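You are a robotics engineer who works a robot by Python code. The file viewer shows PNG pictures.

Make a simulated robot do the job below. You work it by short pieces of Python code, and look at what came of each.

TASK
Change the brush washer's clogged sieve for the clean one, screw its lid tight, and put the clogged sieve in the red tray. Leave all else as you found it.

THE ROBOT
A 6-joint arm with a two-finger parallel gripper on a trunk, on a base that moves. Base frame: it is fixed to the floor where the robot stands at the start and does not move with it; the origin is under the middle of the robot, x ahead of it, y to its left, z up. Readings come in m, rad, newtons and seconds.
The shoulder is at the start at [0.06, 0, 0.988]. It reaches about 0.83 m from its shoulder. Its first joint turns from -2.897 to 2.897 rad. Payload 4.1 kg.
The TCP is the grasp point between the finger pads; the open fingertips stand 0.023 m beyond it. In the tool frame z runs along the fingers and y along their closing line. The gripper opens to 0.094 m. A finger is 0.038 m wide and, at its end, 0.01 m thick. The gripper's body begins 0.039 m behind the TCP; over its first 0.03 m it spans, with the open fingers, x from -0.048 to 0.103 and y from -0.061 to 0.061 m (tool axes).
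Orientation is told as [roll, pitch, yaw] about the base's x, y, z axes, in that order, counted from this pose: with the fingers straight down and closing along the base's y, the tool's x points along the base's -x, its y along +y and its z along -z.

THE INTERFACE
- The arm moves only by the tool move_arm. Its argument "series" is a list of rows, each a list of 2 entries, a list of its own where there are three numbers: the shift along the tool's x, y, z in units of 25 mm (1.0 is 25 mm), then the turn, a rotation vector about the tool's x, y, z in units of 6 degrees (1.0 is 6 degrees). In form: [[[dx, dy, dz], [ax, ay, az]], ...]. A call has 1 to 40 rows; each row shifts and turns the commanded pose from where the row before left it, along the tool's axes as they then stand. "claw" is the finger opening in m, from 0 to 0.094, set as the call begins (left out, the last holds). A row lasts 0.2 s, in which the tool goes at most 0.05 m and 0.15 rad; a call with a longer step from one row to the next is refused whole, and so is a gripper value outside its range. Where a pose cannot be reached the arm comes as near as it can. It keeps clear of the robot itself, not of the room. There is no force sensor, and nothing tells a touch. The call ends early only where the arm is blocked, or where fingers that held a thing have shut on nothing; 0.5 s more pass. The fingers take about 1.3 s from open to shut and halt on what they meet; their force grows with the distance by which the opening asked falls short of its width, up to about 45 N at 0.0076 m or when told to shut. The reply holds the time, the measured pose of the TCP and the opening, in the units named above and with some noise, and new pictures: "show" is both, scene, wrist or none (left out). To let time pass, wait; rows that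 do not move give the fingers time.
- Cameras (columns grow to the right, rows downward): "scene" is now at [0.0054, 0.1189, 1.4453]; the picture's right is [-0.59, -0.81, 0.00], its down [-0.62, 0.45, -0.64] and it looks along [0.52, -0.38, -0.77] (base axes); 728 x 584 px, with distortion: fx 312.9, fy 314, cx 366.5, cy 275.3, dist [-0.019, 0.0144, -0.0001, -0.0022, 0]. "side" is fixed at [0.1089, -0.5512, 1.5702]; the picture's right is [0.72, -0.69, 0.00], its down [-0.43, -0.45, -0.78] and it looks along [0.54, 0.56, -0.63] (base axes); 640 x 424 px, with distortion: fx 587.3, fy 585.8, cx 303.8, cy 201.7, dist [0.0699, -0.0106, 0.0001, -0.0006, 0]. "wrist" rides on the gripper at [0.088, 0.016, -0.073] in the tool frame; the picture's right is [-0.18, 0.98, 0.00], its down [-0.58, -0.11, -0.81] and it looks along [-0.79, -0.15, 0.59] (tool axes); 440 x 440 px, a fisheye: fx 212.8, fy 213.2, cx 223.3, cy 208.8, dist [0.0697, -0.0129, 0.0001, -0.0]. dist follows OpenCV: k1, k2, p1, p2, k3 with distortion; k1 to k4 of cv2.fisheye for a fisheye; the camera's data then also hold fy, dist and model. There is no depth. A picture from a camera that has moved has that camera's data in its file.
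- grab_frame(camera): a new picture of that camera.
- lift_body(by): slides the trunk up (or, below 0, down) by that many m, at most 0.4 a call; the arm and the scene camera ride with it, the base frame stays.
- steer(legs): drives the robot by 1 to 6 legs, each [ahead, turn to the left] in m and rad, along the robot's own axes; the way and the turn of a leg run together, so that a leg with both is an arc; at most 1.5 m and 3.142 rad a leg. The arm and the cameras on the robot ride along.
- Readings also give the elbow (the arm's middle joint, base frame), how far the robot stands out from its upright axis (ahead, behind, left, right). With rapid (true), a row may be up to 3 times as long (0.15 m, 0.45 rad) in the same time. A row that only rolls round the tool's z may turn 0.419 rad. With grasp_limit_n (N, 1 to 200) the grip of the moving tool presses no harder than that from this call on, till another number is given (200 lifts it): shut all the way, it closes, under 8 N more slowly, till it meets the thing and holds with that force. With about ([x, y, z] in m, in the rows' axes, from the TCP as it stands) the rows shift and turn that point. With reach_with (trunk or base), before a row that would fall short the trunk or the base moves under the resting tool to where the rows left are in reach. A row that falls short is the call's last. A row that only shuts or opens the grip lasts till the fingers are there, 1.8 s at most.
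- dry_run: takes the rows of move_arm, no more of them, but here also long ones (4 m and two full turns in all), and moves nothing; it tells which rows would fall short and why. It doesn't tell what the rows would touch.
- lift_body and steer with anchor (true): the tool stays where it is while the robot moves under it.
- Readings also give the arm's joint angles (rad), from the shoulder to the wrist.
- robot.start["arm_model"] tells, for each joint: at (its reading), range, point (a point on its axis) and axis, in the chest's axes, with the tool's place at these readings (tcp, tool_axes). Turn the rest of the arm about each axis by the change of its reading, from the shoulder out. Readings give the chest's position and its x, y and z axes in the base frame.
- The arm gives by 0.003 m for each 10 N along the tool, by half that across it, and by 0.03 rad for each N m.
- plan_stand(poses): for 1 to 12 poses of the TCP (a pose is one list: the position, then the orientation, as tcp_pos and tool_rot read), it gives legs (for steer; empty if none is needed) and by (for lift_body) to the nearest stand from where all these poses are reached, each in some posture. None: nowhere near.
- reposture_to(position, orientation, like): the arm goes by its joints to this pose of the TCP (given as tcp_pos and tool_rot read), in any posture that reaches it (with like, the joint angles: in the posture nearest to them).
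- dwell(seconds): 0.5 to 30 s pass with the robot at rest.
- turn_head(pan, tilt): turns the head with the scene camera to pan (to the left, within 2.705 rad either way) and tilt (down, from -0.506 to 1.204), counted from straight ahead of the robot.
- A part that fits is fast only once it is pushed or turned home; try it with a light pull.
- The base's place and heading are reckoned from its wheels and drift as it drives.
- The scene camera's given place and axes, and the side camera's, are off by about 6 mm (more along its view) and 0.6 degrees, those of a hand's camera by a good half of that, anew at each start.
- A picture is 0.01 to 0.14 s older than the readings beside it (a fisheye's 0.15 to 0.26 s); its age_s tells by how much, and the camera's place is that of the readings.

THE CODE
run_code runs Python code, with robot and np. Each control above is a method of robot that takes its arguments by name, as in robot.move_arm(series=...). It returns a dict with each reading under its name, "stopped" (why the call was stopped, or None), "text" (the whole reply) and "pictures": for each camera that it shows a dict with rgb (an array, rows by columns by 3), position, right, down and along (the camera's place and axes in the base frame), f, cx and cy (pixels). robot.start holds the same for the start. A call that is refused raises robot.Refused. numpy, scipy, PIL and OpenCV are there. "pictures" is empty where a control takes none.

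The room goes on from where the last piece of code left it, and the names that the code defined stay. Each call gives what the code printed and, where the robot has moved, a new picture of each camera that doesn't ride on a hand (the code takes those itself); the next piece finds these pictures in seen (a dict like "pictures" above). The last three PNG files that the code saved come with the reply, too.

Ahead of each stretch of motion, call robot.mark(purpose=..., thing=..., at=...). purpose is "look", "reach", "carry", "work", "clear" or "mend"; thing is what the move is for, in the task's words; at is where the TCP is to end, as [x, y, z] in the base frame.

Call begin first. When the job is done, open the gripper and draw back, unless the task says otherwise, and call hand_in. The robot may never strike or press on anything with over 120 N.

Request:
begin()

```text
The code runs in /workdir/runs/start0.
t: 0.0
tcp_pos: [0.2422, -0.3595, 1.0381]
tool_rot: [0.001, 0.0, -0.001]
gripper_width: 0.0939
joint angles: [1.1, 0.122, 0.0, 1.798, 0.0, 1.222, -1.1]
elbow: [0.0941, -0.0636, 1.2949]
trunk travel left (down, up): [-0.418, 0.172]
robot x, y, heading: [-0.0027, 0.0013, -0.004]
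stands out: [0.293, 0.255, 0.268, 0.42]
chest position: [-0.0006, -0.0003, 0.9914]
chest axes: [[1.0, 0.0, 0.0], [0.0, 1.0, 0.0], [0.0, 0.0, 1.0]]
head pan, tilt: [-0.628, 0.871]
at 0 s; pictures: scene, side
```

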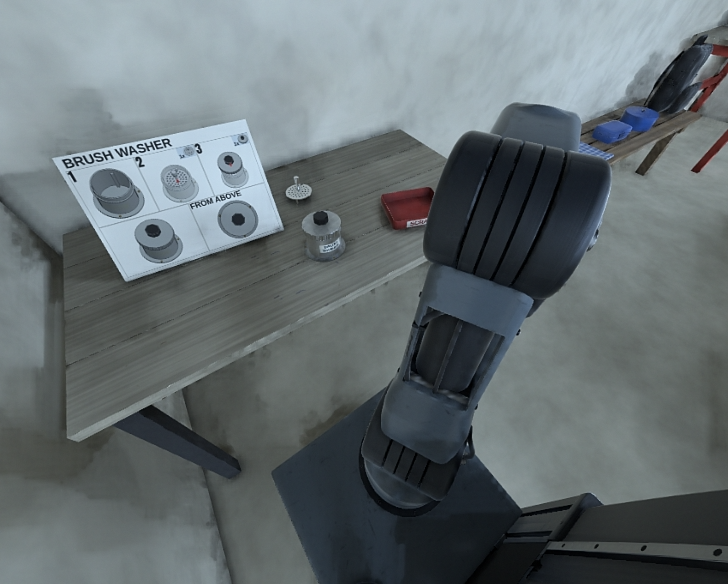

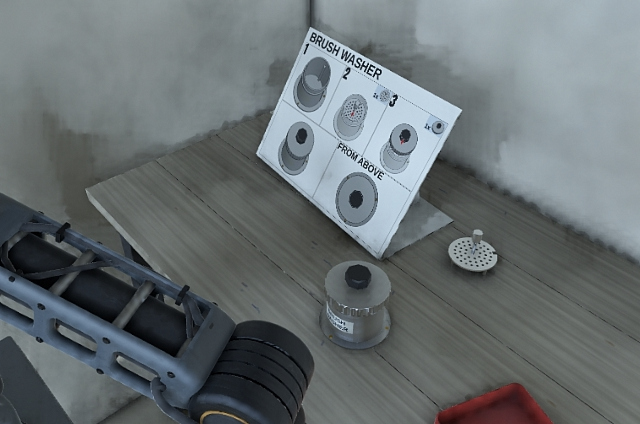

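```python
import cv2, json
from PIL import Image
print(robot.start.keys())
for k,v in robot.start.items():
    if k not in('pictures','text'): print(k,v)
P={}
for c in ['scene','side','wrist']:
    r=robot.grab_frame(camera=c)
    P[c]=r['pictures'][c]
    print(c,{k:v for k,v in P[c].items() if k!='rgb'})
def crop(p,x0,y0,x1,y1,s,name):
    im=p['rgb'] if isinstance(p,dict) else p
    Image.fromarray(np.asarray(im,dtype=np.uint8)[y0:y1,x0:x1]).resize((int((x1-x0)*s),int((y1-y0)*s)),Image.BICUBIC).save(name)
crop(P['scene'],40,110,300,290,5,'a.png')
crop(P['side'],240,20,480,270,4.5,'b.png')
crop(P['wrist'],0,0,440,440,2,'c.png')
```

```text
dict_keys(['stopped', 'text', 't', 'tcp_pos', 'tool_rot', 'gripper_width', 'joint angles', 'elbow', 'trunk travel left (down, up)', 'robot x, y, heading', 'stands out', 'chest position', 'chest axes', 'head pan, tilt', 'pictures', 'arm_model'])
stopped None
t 0.0
tcp_pos [0.2422, -0.3595, 1.0381]
tool_rot [0.001, 0.0, -0.001]
gripper_width 0.0939
joint angles [1.1, 0.122, 0.0, 1.798, 0.0, 1.222, -1.1]
elbow [0.0941, -0.0636, 1.2949]
trunk travel left (down, up) [-0.418, 0.172]
robot x, y, heading [-0.0027, 0.0013, -0.004]
stands out [0.293, 0.255, 0.268, 0.42]
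chest position [-0.0006, -0.0003, 0.9914]
chest axes [[1.0, 0.0, 0.0], [0.0, 1.0, 0.0], [0.0, 0.0, 1.0]]
head pan, tilt [-0.628, 0.871]
arm_model {'at': [1.10026, 0.122, 0.0, 1.79821, 0.0, 1.22138, -1.10026], 'range': [[-2.86234, 2.86234], [-1.46608, 2.05949], [0.0, 0.0], [0.03491, 2.56563], [-2.86234, 2.86234], [-2.00713, 2.00713], [-3.00197, 3.00197]], 'point': [[0.06, 0.0, -0.1638], [0.06, 0.0, -0.0029], [0.0652, -0.0101, 0.09], [0.0936, -0.0659, 0.3025], [0.1451, -0.1672, 0.2996], [0.2427, -0.3591, 0.2212], [0.2427, -0.3591, 0.1512]], 'axis': [[0.0, 0.0, -1.0], [0.8913, 0.4533, 0.0], [0.0, 0.0, 0.0], [0.8913, 0.4533, 0.0], [0.4259, -0.8375, -0.3424], [0.8913, 0.4533, -0.0001], [-0.0001, -0.0001, -1.0]], 'slides': [False, False, False, False, False, False, False], 'tcp': [0.2426, -0.3591, 0.0442], 'tool_axes': [[-1.0, 0.0001, 0.0001], [0.0001, 1.0, -0.0001], [-0.0001, -0.0001, -1.0]]}
scene {'position': array([0.0054, 0.1189, 1.4453]), 'right': array([-0.588 , -0.8089,  0.    ]), 'down': array([-0.6189,  0.45  , -0.6438]), 'along': array([ 0.5207, -0.3785, -0.7652]), 'f': 312.9, 'cx': 366.5, 'cy': 275.3, 'fy': 314.0, 'dist': array([-0.019 ,  0.0144, -0.0001, -0.0022,  0.    ]), 'model': 'radial', 'age_s': 0.048}
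side {'position': array([ 0.1089, -0.5512,  1.5702]), 'right': array([ 0.723 , -0.6909,  0.    ]), 'down': array([-0.4326, -0.4527, -0.7797]), 'along': array([ 0.5387,  0.5637, -0.6262]), 'f': 587.3, 'cx': 303.8, 'cy': 201.7, 'fy': 585.8, 'dist': array([ 0.0699, -0.0106,  0.0001, -0.0006,  0.    ]), 'model': 'radial', 'age_s': 0.103}
wrist {'position': array([ 0.1545, -0.343 ,  1.1108]), 'right': array([ 0.1847,  0.9828, -0.0015]), 'down': array([ 0.5828, -0.1082,  0.8054]), 'along': array([ 0.7914, -0.1496, -0.5927]), 'f': 212.8, 'cx': 223.3, 'cy': 208.8, 'fy': 213.2, 'dist': array([ 0.0697, -0.0129,  0.0001, -0.    ]), 'model': 'fisheye', 'age_s': 0.202}
at 0 s; pictures: a.png, b.png, c.png
```

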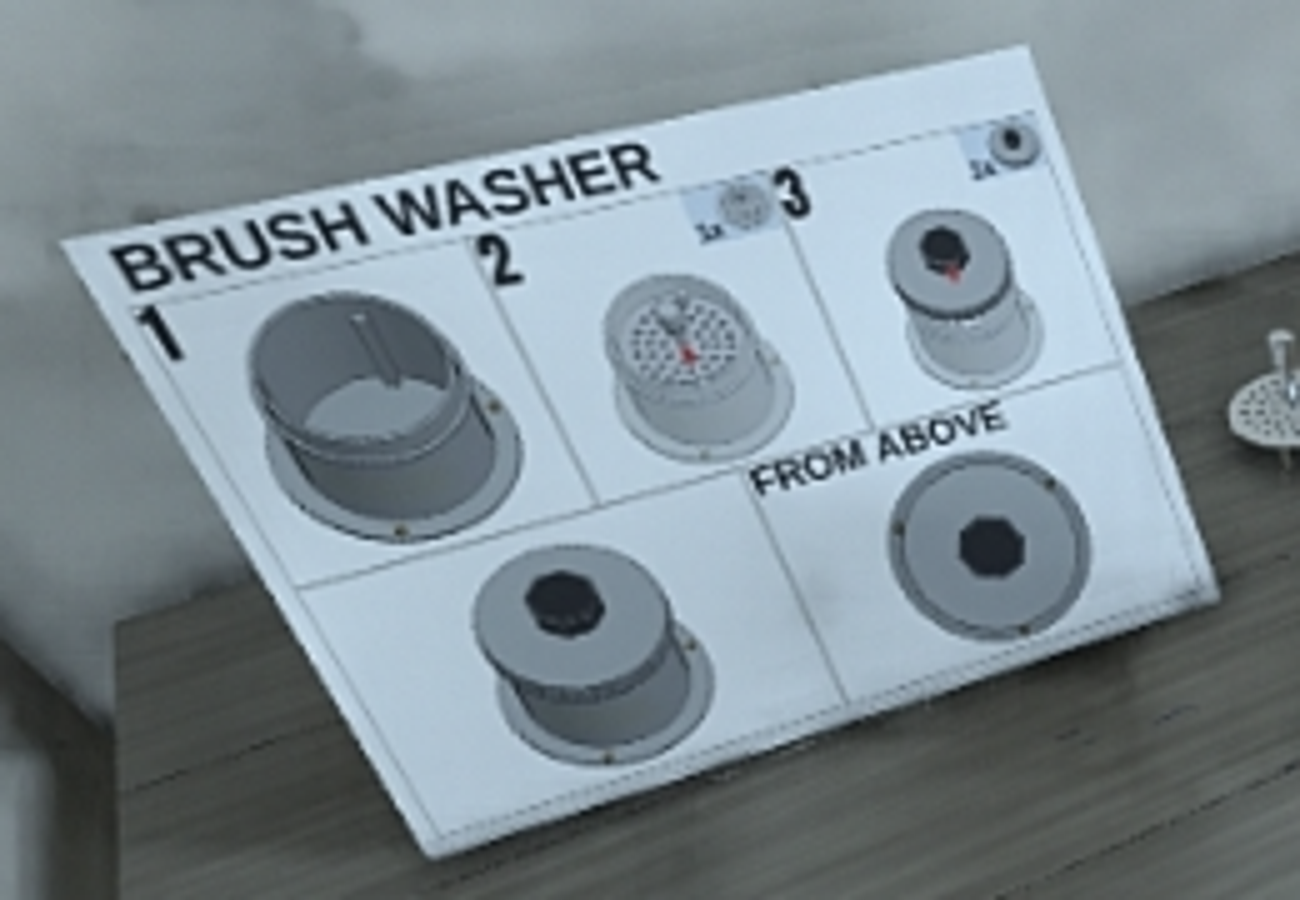

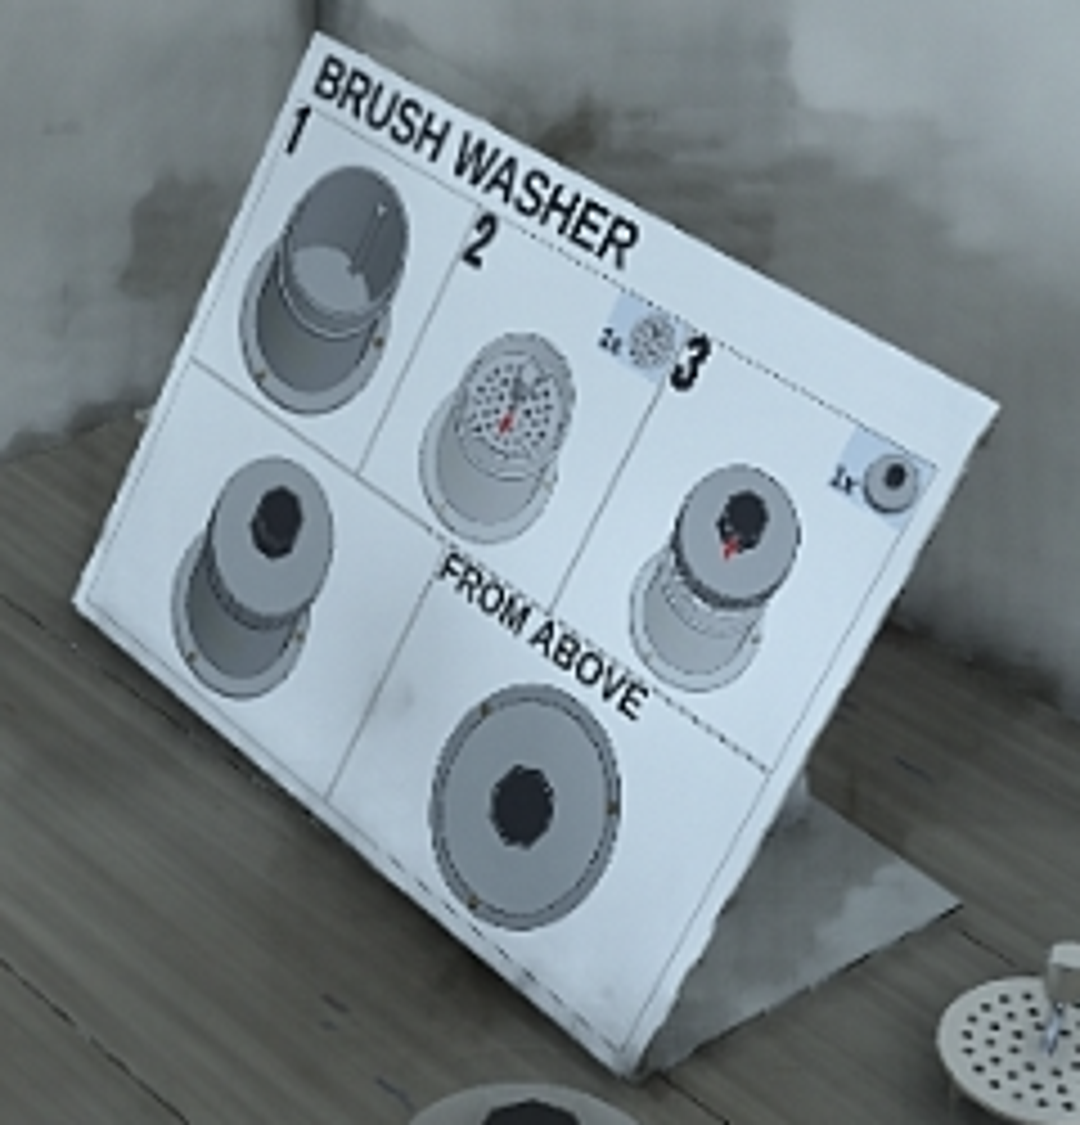

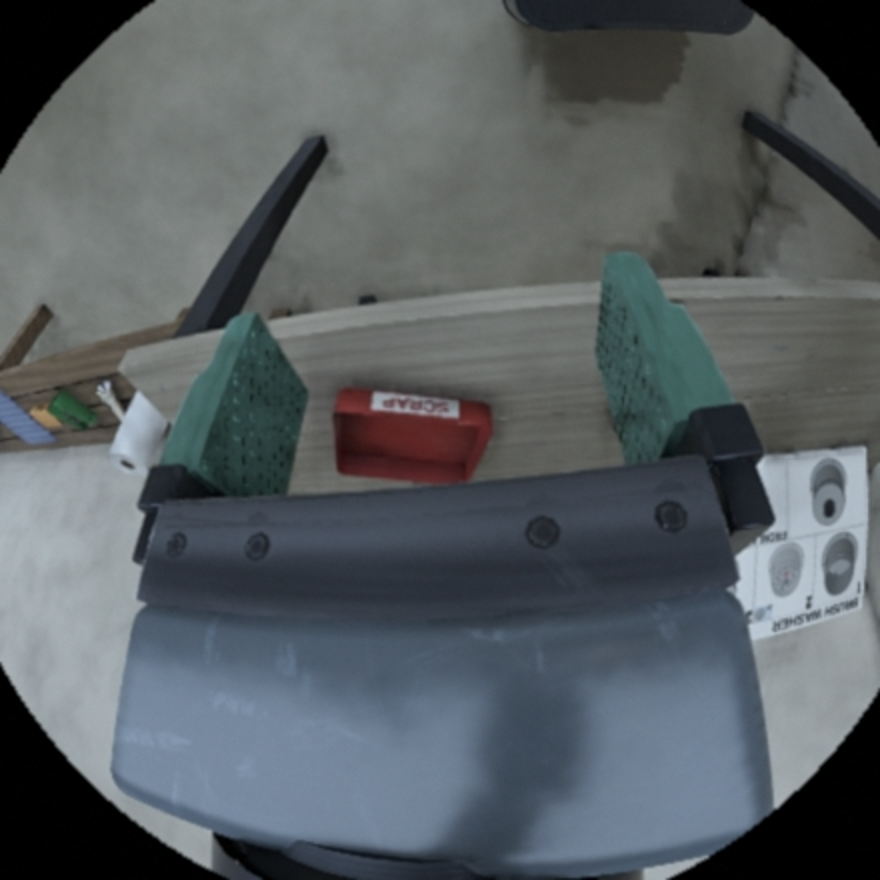

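```python
def avg(c,n=8):
    L=[robot.grab_frame(camera=c)['pictures'][c] for i in range(n)]
    p=dict(L[-1]); p['rgbf']=np.mean([q['rgb'].astype(float) for q in L],0); p['rgb']=np.clip(p['rgbf']+.5,0,255).astype(np.uint8)
    for k in ('position','right','down','along'): p[k]=np.mean([q[k] for q in L],0)
    return p
S0=avg('scene'); D0=avg('side')
def crop(p,x0,y0,x1,y1,s,name,gain=1.0,grid=None,pts=None):
    im=p['rgb'] if isinstance(p,dict) else p
    a=np.clip(np.asarray(im,float)[y0:y1,x0:x1]*gain,0,255).astype(np.uint8)
    a=cv2.resize(a,None,fx=s,fy=s,interpolation=cv2.INTER_CUBIC)
    if grid:
        for x in range((x0//grid+1)*grid,x1,grid):
            X=int((x-x0+.5)*s); cv2.line(a,(X,0),(X,8),(255,255,0),1); cv2.putText(a,str(x),(X-12,20),0,0.4,(255,255,0),1)
        for y in range((y0//grid+1)*grid,y1,grid):
            Y=int((y-y0+.5)*s); cv2.line(a,(0,Y),(8,Y),(255,255,0),1); cv2.putText(a,str(y),(10,Y+4),0,0.4,(255,255,0),1)
    if pts is not None:
        cols=[(255,0,0),(0,255,0),(0,255,255),(255,0,255),(255,255,0),(0,100,255)]
        for i,pp in enumerate(pts):
            for u,v in np.atleast_2d(pp):
                if np.isfinite(u): cv2.circle(a,(int((u-x0+.5)*s),int((v-y0+.5)*s)),1,cols[i%6],-1)
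    Image.fromarray(a).save(name)
crop(S0,270,165,370,275,10,'a.png',1.3,10)
crop(D0,305,245,410,360,9,'b.png',1.4,10)
crop(D0,435,215,510,290,12,'c.png',1.2,10)
```

```text
at 0 s; pictures: a.png, b.png, c.png
```

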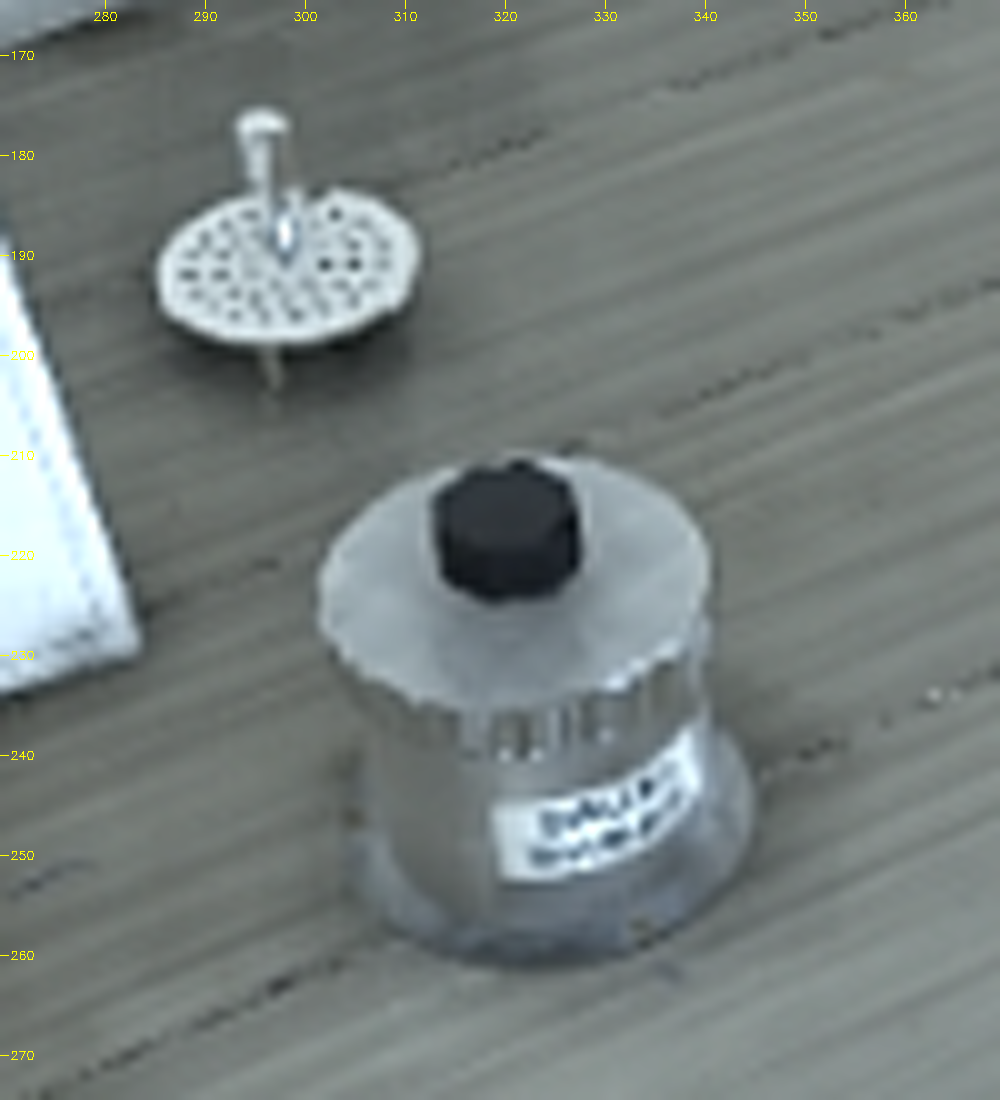

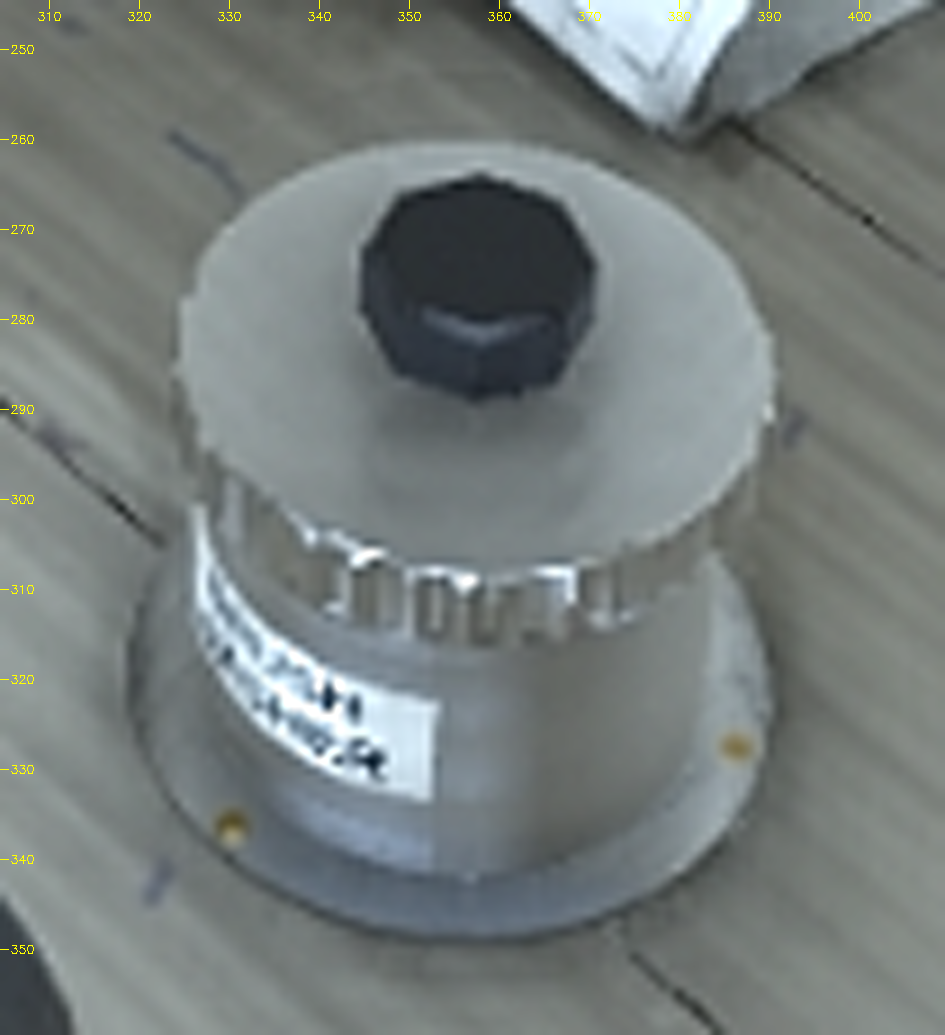

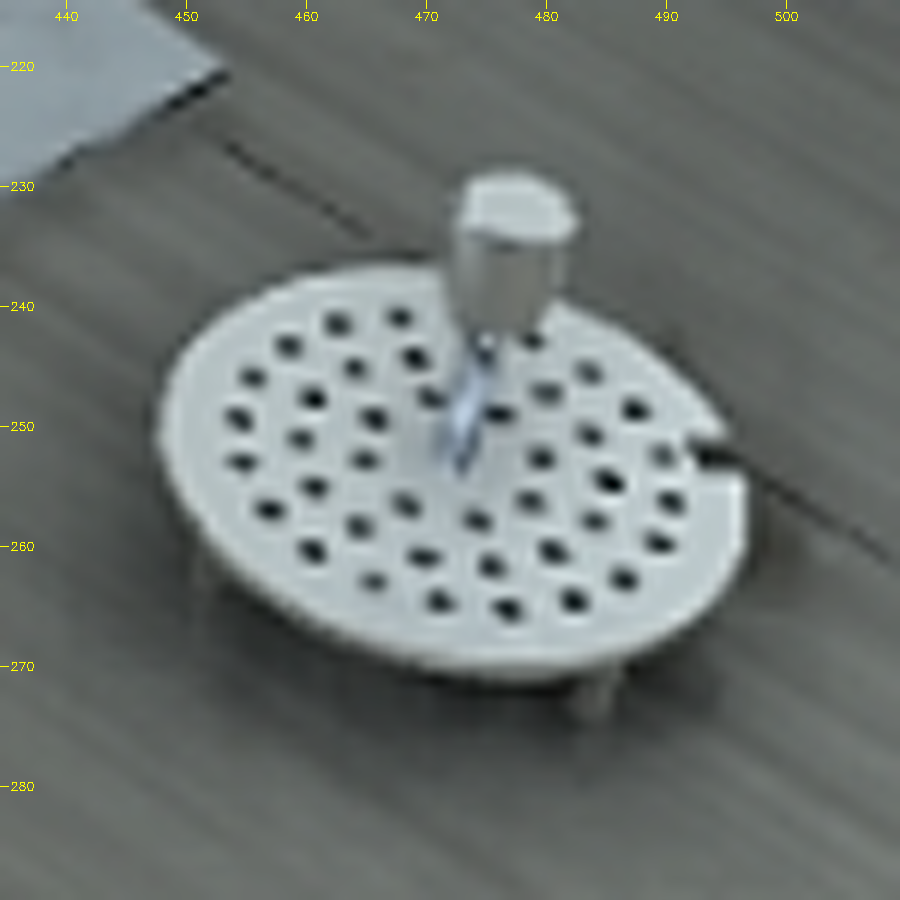

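```python
from scipy.spatial.transform import Rotation as Rot
from scipy.optimize import least_squares
np.set_printoptions(precision=4,suppress=True,linewidth=150)
def Kof(p): return np.array([[p['f'],0,p['cx']],[0,p['fy'],p['cy']],[0,0,1.]])
def Rof(p):
    R=np.array([p['right'],p['down'],p['along']],float); U,_,V=np.linalg.svd(R); return U@V
def proj(p,X):
    X=np.atleast_2d(np.asarray(X,float)); Xc=(X-p['position'])@Rof(p).T
    if p['model']=='fisheye':
        r=np.hypot(Xc[:,0],Xc[:,1]); th=np.arctan2(r,Xc[:,2]); k=p['dist']
        td=th*(1+k[0]*th**2+k[1]*th**4+k[2]*th**6+k[3]*th**8); s=td/np.maximum(r,1e-12)
        return np.c_[p['f']*Xc[:,0]*s+p['cx'],p['fy']*Xc[:,1]*s+p['cy']]
    return cv2.projectPoints(Xc,np.zeros(3),np.zeros(3),Kof(p),np.array(p['dist'],float))[0].reshape(-1,2)
def ray(p,uv):
    uv=np.atleast_2d(np.asarray(uv,float))
    if p['model']=='fisheye':
        x=(uv[:,0]-p['cx'])/p['f']; y=(uv[:,1]-p['cy'])/p['fy']; td=np.hypot(x,y); th=td.copy(); k=p['dist']
        for i in range(30): th=td/(1+k[0]*th**2+k[1]*th**4+k[2]*th**6+k[3]*th**8)
        d=np.c_[np.sin(th)*x/np.maximum(td,1e-9),np.sin(th)*y/np.maximum(td,1e-9),np.cos(th)]
    else:
        n=cv2.undistortPoints(uv.reshape(-1,1,2),Kof(p),np.array(p['dist'],float)).reshape(-1,2)
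        d=np.c_[n,np.ones(len(n))]; d/=np.linalg.norm(d,axis=1)[:,None]
    return d@Rof(p)
def onz(p,uv,z):
    d=ray(p,uv); t=(z-p['position'][2])/d[:,2]; return (p['position']+d*t[:,None]).squeeze()
def tri(*obs):
    A=np.zeros((3,3));b=np.zeros(3)
    for p,uv in obs:
        d=ray(p,uv)[0]; M=np.eye(3)-np.outer(d,d); A+=M; b+=M@p['position']
    X=np.linalg.solve(A,b)
    return X,[ (proj(p,X)[0]-uv).round(1).tolist() for p,uv in obs]
pairs={'knobtop':((319.8,215.3),(357.7,272.5)),'lidtop':((321,222.7),(357.3,284)),'stemtop':((295.6,176.7),(477.6,231.7)),'sievec':((298.3,191),(472.4,253.3)),
'card corner':((283.5,229.8),(380.5,259)),'cardTR':((245.3,119),(462,109.7)),'cardTL':((52,157.7),(310,27)),'cardBL':((125.5,281.3),(256,153.5)),'screw':((333.7,257.7),(330.3,336.5)),
'tablecorner':((66,436),(85,189)),'notch':((300.8,184),(494,252.5)),'mark':((336.5,261.5),(322,342.7))}
for k,(a,b) in pairs.items(): print(k,*tri((S0,a),(D0,b)))
crop(S0,365,175,445,245,10,'a.png',1.3,10)
crop(D0,420,370,570,424,7,'b.png',1.4,10)
crop(S0,75,150,215,230,9,'c.png',1.1,10)
```

```text
knobtop [ 0.595  -0.1577  0.9299] [[-1.0, -1.4], [-1.0, 2.7]]
lidtop [ 0.5955 -0.1582  0.9048] [[-1.1, -1.4], [-1.0, 2.7]]
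stemtop [ 0.8429 -0.2115  0.8947] [[-0.8, -1.2], [-0.7, 2.3]]
sievec [ 0.8438 -0.2112  0.842 ] [[-0.9, -1.3], [-0.8, 2.6]]
card corner [ 0.7328 -0.0956  0.8172] [[-1.6, -2.0], [-1.4, 3.9]]
cardTR [ 0.8779 -0.1191  1.0821] [[-0.6, -1.0], [-0.3, 1.6]]
cardTL [0.9431 0.303  1.08  ] [[-0.7, -0.6], [-0.1, 0.7]]
cardBL [0.7963 0.3279 0.8129] [[-1.7, -1.6], [-0.6, 2.3]]
screw [ 0.5419 -0.1548  0.8203] [[-1.4, -1.7], [-1.6, 3.5]]
tablecorner [0.4595 0.4877 0.803 ] [[-1.5, -1.2], [-0.7, 1.5]]
notch [ 0.8725 -0.2363  0.8429] [[-0.8, -1.2], [-0.8, 2.4]]
mark [ 0.525  -0.1536  0.8198] [[-1.3, -1.5], [-1.5, 3.2]]
at 0 s; pictures: a.png, b.png, c.png
```

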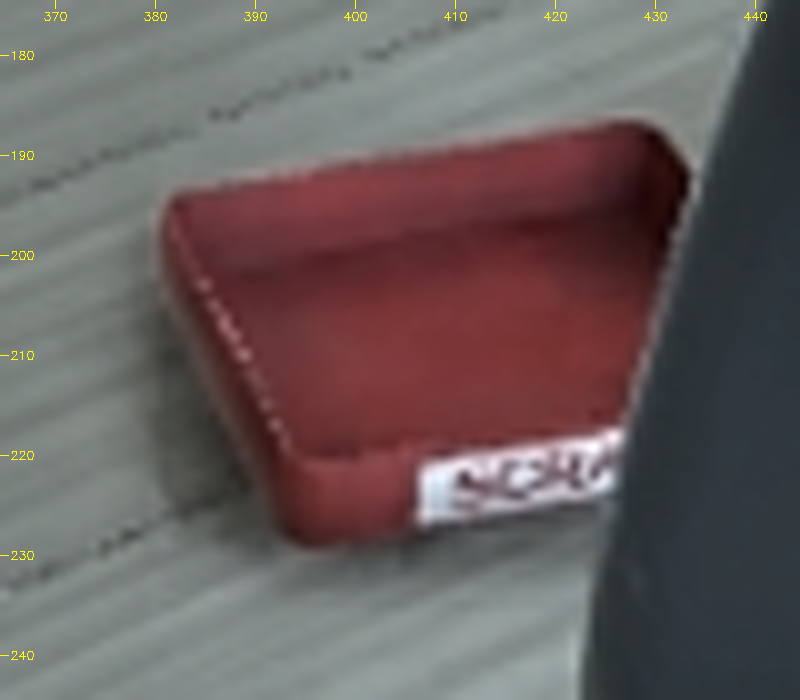

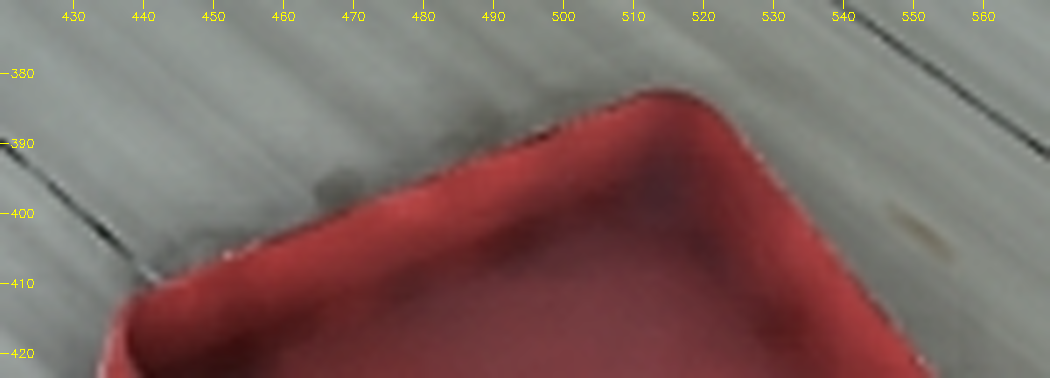

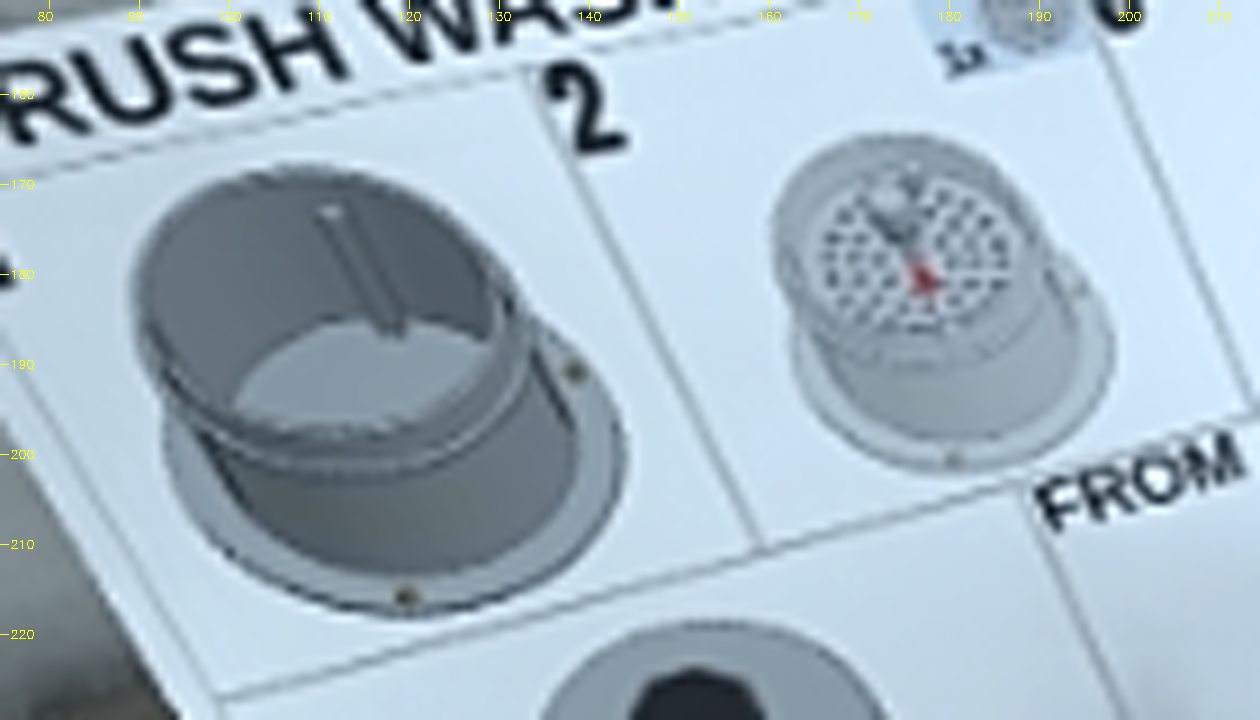

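```python
print('table edge',onz(S0,[(66,436),(250,345),(424,256)],0.812))
print('table back',onz(S0,[(63,235),(399,129),(446,157)],0.815))
for z in (0.2,0.3,0.4,0.8,0.82): print('plate',z,onz(S0,[(272,472),(385,387),(317,583),(520,508)],z).round(3).tolist())
print(tri((S0,(381,194)),(D0,(517,382))),tri((S0,(394,220.5)),(D0,(437,412))))
print(onz(S0,[(381,194),(394,220.5),(430,186)],0.86))
W0=avg('wrist')
print('tray wrist',onz(W0,[(166,204),(246,211),(233,242),(168,237)],0.86))
print('edge wrist',onz(W0,[(145,168),(290,152),(420,148)],0.815))
print('legs',onz(W0,[(158,70),(375,58)],0.0),onz(S0,[(235,472)],0))
print('base front wrist',onz(W0,[(265,15),(370,15)],0.05),onz(W0,[(265,15),(370,15)],0.25))
poses=[[0.595,-0.158,0.92,0,0,0],[0.595,-0.158,1.02,0,0,0],[0.843,-0.211,0.885,0,0,0],[0.843,-0.211,1.0,0,0,0],[0.58,-0.46,0.89,0,0,0]]
print(robot.plan_stand(poses=poses))
crop(S0,230,330,728,584,2.5,'a.png',1.8,20)
```

```text
table edge [[ 0.4491  0.4806  0.812 ]
 [ 0.4252  0.1348  0.812 ]
 [ 0.3987 -0.3656  0.812 ]]
table back [[ 1.0855  0.4395  0.815 ]
 [ 1.0222 -0.7962  0.815 ]
 [ 0.736  -0.7941  0.815 ]]
plate 0.2 [[0.334, 0.278, 0.2], [0.337, -0.214, 0.2], [0.009, 0.289, 0.2], [-0.228, -0.325, 0.2]]
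plate 0.3 [[0.308, 0.265, 0.3], [0.31, -0.188, 0.3], [0.008, 0.275, 0.3], [-0.209, -0.289, 0.3]]
plate 0.4 [[0.281, 0.252, 0.4], [0.284, -0.161, 0.4], [0.008, 0.262, 0.4], [-0.191, -0.253, 0.4]]
plate 0.8 [[0.176, 0.201, 0.8], [0.177, -0.054, 0.8], [0.007, 0.207, 0.8], [-0.116, -0.111, 0.8]]
plate 0.82 [[0.17, 0.199, 0.82], [0.172, -0.048, 0.82], [0.007, 0.204, 0.82], [-0.112, -0.104, 0.82]]
(array([ 0.6529, -0.4051,  0.8587]), [[-0.9, -1.2], [-1.1, 3.1]]) (array([ 0.533 , -0.3579,  0.8582]), [[-1.5, -1.8], [-1.9, 4.8]])
[[ 0.645  -0.4024  0.86  ]
 [ 0.5229 -0.3549  0.86  ]
 [ 0.5865 -0.5571  0.86  ]]
tray wrist [[ 0.4531 -0.5142  0.86  ]
 [ 0.5051 -0.3626  0.86  ]
 [ 0.6337 -0.4083  0.86  ]
 [ 0.5806 -0.5638  0.86  ]]
edge wrist [[ 0.3913 -0.542   0.815 ]
 [ 0.4038 -0.2695  0.815 ]
 [ 0.4145  0.0251  0.815 ]]
legs [[ 0.4157 -0.7298  0.    ]
 [ 0.4712  0.4072  0.    ]] [0.4731 0.4215 0.    ]
base front wrist [[ 0.2487 -0.1832  0.05  ]
 [ 0.2396  0.3154  0.05  ]] [[ 0.2309 -0.2133  0.25  ]
 [ 0.2235  0.1912  0.25  ]]
{'stopped': None, 'text': 'legs: [[0.3, 0.0]]\nby: 0.1', 'legs': [[0.3, 0.0]], 'by': 0.1, 'pictures': {}}
at 0 s; pictures: scene, side, a.png
```

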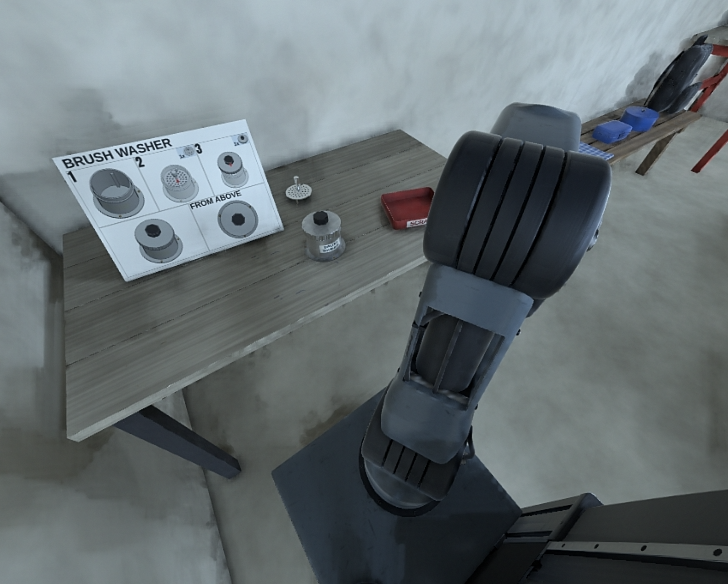

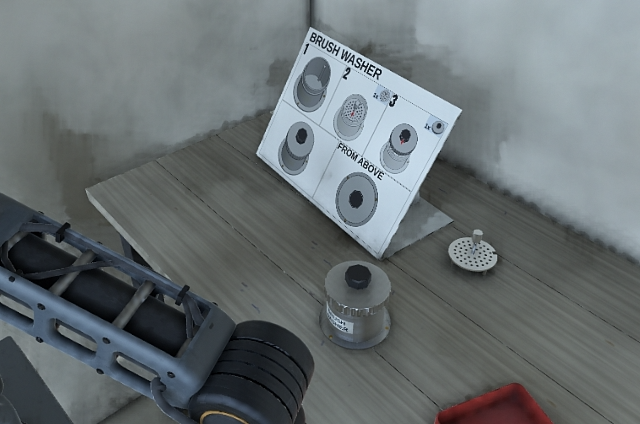

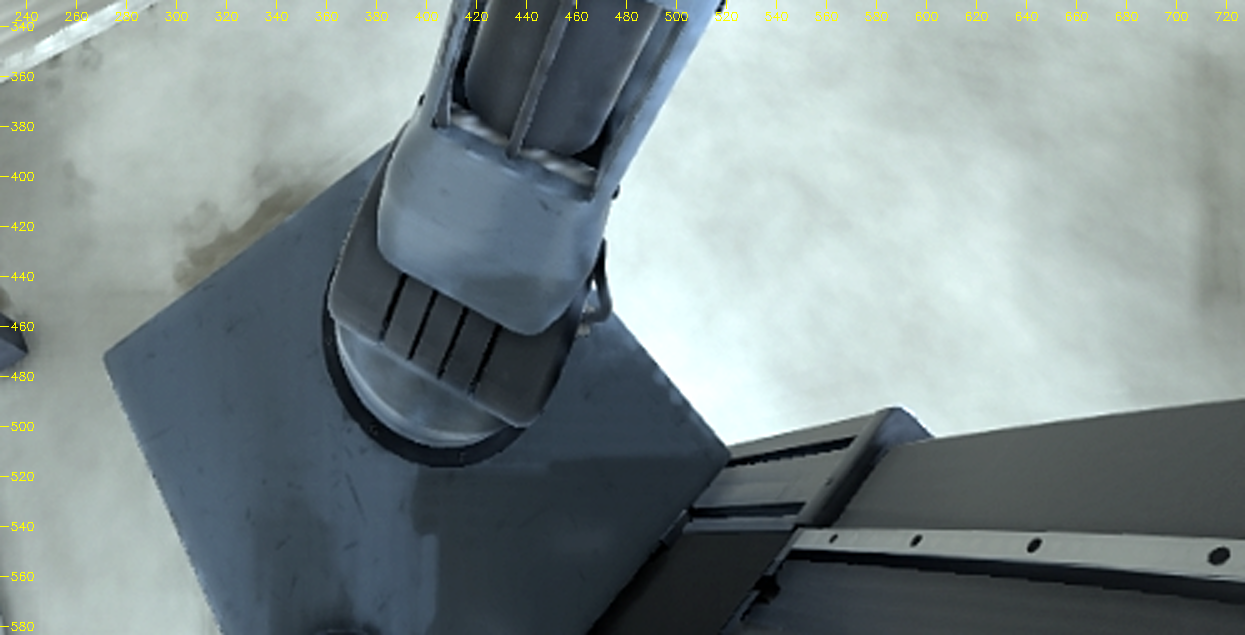

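```python
crop(D0,0,300,160,424,6,'a.png',1.8,20)
print(tri((S0,(271,472)),(D0,(10,336))))
AM=robot.start['arm_model']
def fk(q,chest=np.zeros(3),Rc=np.eye(3),pts=False):
    R=np.eye(3);t=np.zeros(3);out=[]
    for i in range(7):
        a=np.array(AM['axis'][i],float);p=np.array(AM['point'][i],float)
        out.append(chest+Rc@(R@p+t))
        if np.linalg.norm(a)<.5: continue
        Ri=Rot.from_rotvec(a/np.linalg.norm(a)*(q[i]-AM['at'][i])).as_matrix()
        t=t+R@(p-Ri@p);R=R@Ri
    X=chest+Rc@(R@np.array(AM['tcp'])+t); Rt=Rc@R@np.array(AM['tool_axes']).T
    return (X,Rt,out) if pts else (X,Rt)
R0=np.diag([-1.,1,-1])
def Rtool(rpy): return Rot.from_euler('xyz',rpy).as_matrix()@R0
def ik(X,rpy,chest,h=0,q0=None):
    Rc=Rot.from_euler('z',h).as_matrix(); Rt=Rtool(rpy); idx=[0,1,3,4,5,6]
    q0=np.array(AM['at'] if q0 is None else q0,float); rg=np.array(AM['range'])[idx]
    def f(x):
        q=np.zeros(7);q[idx]=x;a,b=fk(q,chest,Rc); return np.r_[a-X,0.2*Rot.from_matrix(b@Rt.T).as_rotvec()]
    s=least_squares(f,q0[idx],bounds=(rg[:,0],rg[:,1])); q=np.zeros(7);q[idx]=s.x
    return q,np.linalg.norm(s.fun)
for d,l in ((0.2,0),(0.22,0),(0.22,0.08),(0.25,0.1)):
    print(d,l)
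    for X in ([0.595,-0.158,0.92],[0.595,-0.158,1.02],[0.843,-0.211,0.885],[0.843,-0.211,0.95],[0.80,-0.2,1.0],[0.55,-0.46,0.89]):
        print('  ',X,*ik(np.array(X),[0,0,0],np.array([d,-0.006,0.9914+l]),-0.06))
```

```text
(array([0.1827, 0.2029, 0.8115]), [[-3.2, -4.1], [-4.6, 4.6]])
0.2 0
   [0.595, -0.158, 0.92] [ 0.357   0.1688  0.      2.1155  0.0002  0.8573 -0.4171] 2.5178275148900114e-09
   [0.595, -0.158, 1.02] [ 0.357   0.0238  0.      1.9619  0.0001  1.1559 -0.4171] 3.733714669693952e-11
   [0.843, -0.211, 0.885] [ 0.2726  1.0113  0.      0.8489  0.0001  1.2814 -0.3327] 2.25766422618156e-10
   [0.843, -0.211, 0.95] [ 0.2726  0.9719  0.      0.7281  0.0001  1.4416 -0.3327] 4.9681475130791075e-08
   [0.8, -0.2, 1.0] [ 0.279   0.7271  0.      1.0116  0.0001  1.4029 -0.3391] 1.6006666351490685e-09
   [0.55, -0.46, 0.89] [ 0.9385  0.6907  0.      1.4099  0.0002  1.041  -0.9987] 7.328226591689763e-14
0.22 0
   [0.595, -0.158, 0.92] [ 0.3802  0.1183  0.      2.1807  0.0002  0.8426 -0.4404] 3.339362094636171e-09
   [0.595, -0.158, 1.02] [ 0.3802 -0.0324  0.      2.0243  0.0001  1.1498 -0.4404] 4.956746994765418e-11
   [0.843, -0.211, 0.885] [ 0.2835  0.9213  0.      1.0145  0.0001  1.2059 -0.3437] 9.389255857799524e-09
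   [0.843, -0.211, 0.95] [ 0.2835  0.8659  0.      0.9189  0.0001  1.3569 -0.3437] 5.588679272123011e-13
   [0.8, -0.2, 1.0] [ 0.291   0.648   0.      1.1437  0.0001  1.3499 -0.3511] 2.1776993037879406e-12
   [0.55, -0.46, 0.89] [ 0.9705  0.6582  0.      1.4661  0.0002  1.0174 -1.0307] 1.5724883187631412e-08
0.22 0.08
   [0.595, -0.158, 0.92] [ 0.3802  0.3069  0.      2.237   0.0002  0.5978 -0.4404] 4.6730262882113305e-14
   [0.595, -0.158, 1.02] [ 0.3802  0.0802  0.      2.1568  0.0002  0.9046 -0.4404] 1.5228360019633554e-09
   [0.843, -0.211, 0.885] [ 0.2835  1.0363  0.      1.0493  0.0002  1.0561 -0.3437] 7.077724671112174e-09
   [0.843, -0.211, 0.95] [ 0.2835  0.9393  0.      1.0275  0.0001  1.1749 -0.3437] 6.981494492418248e-09
   [0.8, -0.2, 1.0] [ 0.291   0.7125  0.      1.2774  0.0001  1.1517 -0.3511] 1.8162594870442944e-08
   [0.55, -0.46, 0.89] [ 0.9705  0.7933  0.      1.4965  0.0002  0.8519 -1.0307] 5.524834713028649e-13
0.25 0.1
   [0.595, -0.158, 0.92] [ 0.42    0.3049  0.      2.337   0.0002  0.4997 -0.4802] 2.517966399441127e-10
   [0.595, -0.158, 1.02] [ 0.42    0.0421  0.      2.2739  0.0002  0.8256 -0.4802] 4.885544734389949e-08
   [0.843, -0.211, 0.885] [ 0.3013  0.9722  0.      1.2396  0.0002  0.9299 -0.3614] 1.6532702152500847e-12
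   [0.843, -0.211, 0.95] [ 0.3013  0.8606  0.      1.2352  0.0002  1.0458 -0.3614] 4.736155414741793e-13
   [0.8, -0.2, 1.0] [ 0.3106  0.646   0.      1.4544  0.0002  1.0413 -0.3707] 2.2174728450985676e-11
   [0.55, -0.46, 0.89] [ 1.021   0.7943  0.      1.5687  0.0002  0.7787 -1.0812] 3.963682793526568e-14
at 0 s; pictures: a.png
```

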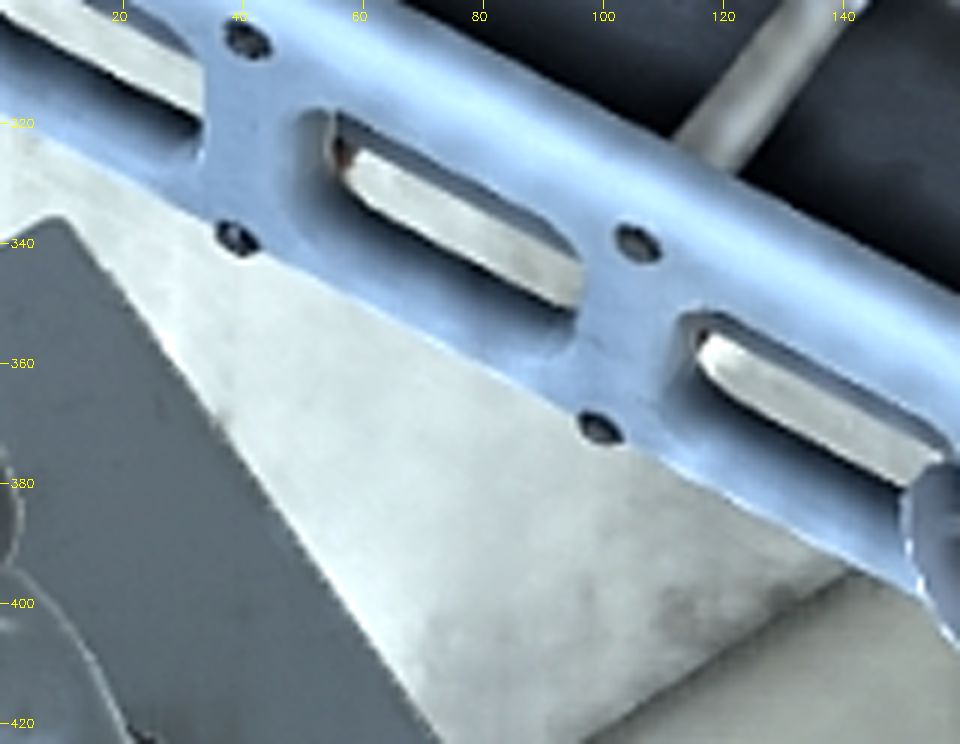

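```python
W0['st']=robot.grab_frame(camera='wrist'); print({k:v for k,v in W0['st'].items() if k!='pictures'})
robot.mark(purpose='reach',thing="brush washer's lid",at=[0.432,-0.36,1.038])
r=robot.steer(legs=[[0.19,0.0]]); print(r['text'])
S1=avg('scene');D1=avg('side');W1=avg('wrist')
crop(W1,0,0,440,440,2.5,'a.png',1.2,20)
crop(S1,220,170,380,360,6,'b.png',1.3,10)
```

```text
{'stopped': None, 'text': 'taken', 'taken': ''}
t: 1.6
tcp_pos: [0.4292, -0.3586, 1.0382]
tool_rot: [0.001, 0.0, -0.002]
gripper_width: 0.0939
joint angles: [1.1, 0.122, 0.0, 1.798, 0.0, 1.222, -1.1]
elbow: [0.2804, -0.0638, 1.2951]
trunk travel left (down, up): [-0.418, 0.172]
robot x, y, heading: [0.1894, -0.0013, -0.001]
stands out: [0.292, 0.255, 0.268, 0.42]
chest position: [0.1875, -0.0011, 0.9916]
chest axes: [[1.0, -0.0023, 0.0007], [0.0023, 1.0, 0.0], [-0.0007, 0.0, 1.0]]
head pan, tilt: [-0.628, 0.871]
at 2 s; pictures: scene, side, a.png, b.png
```

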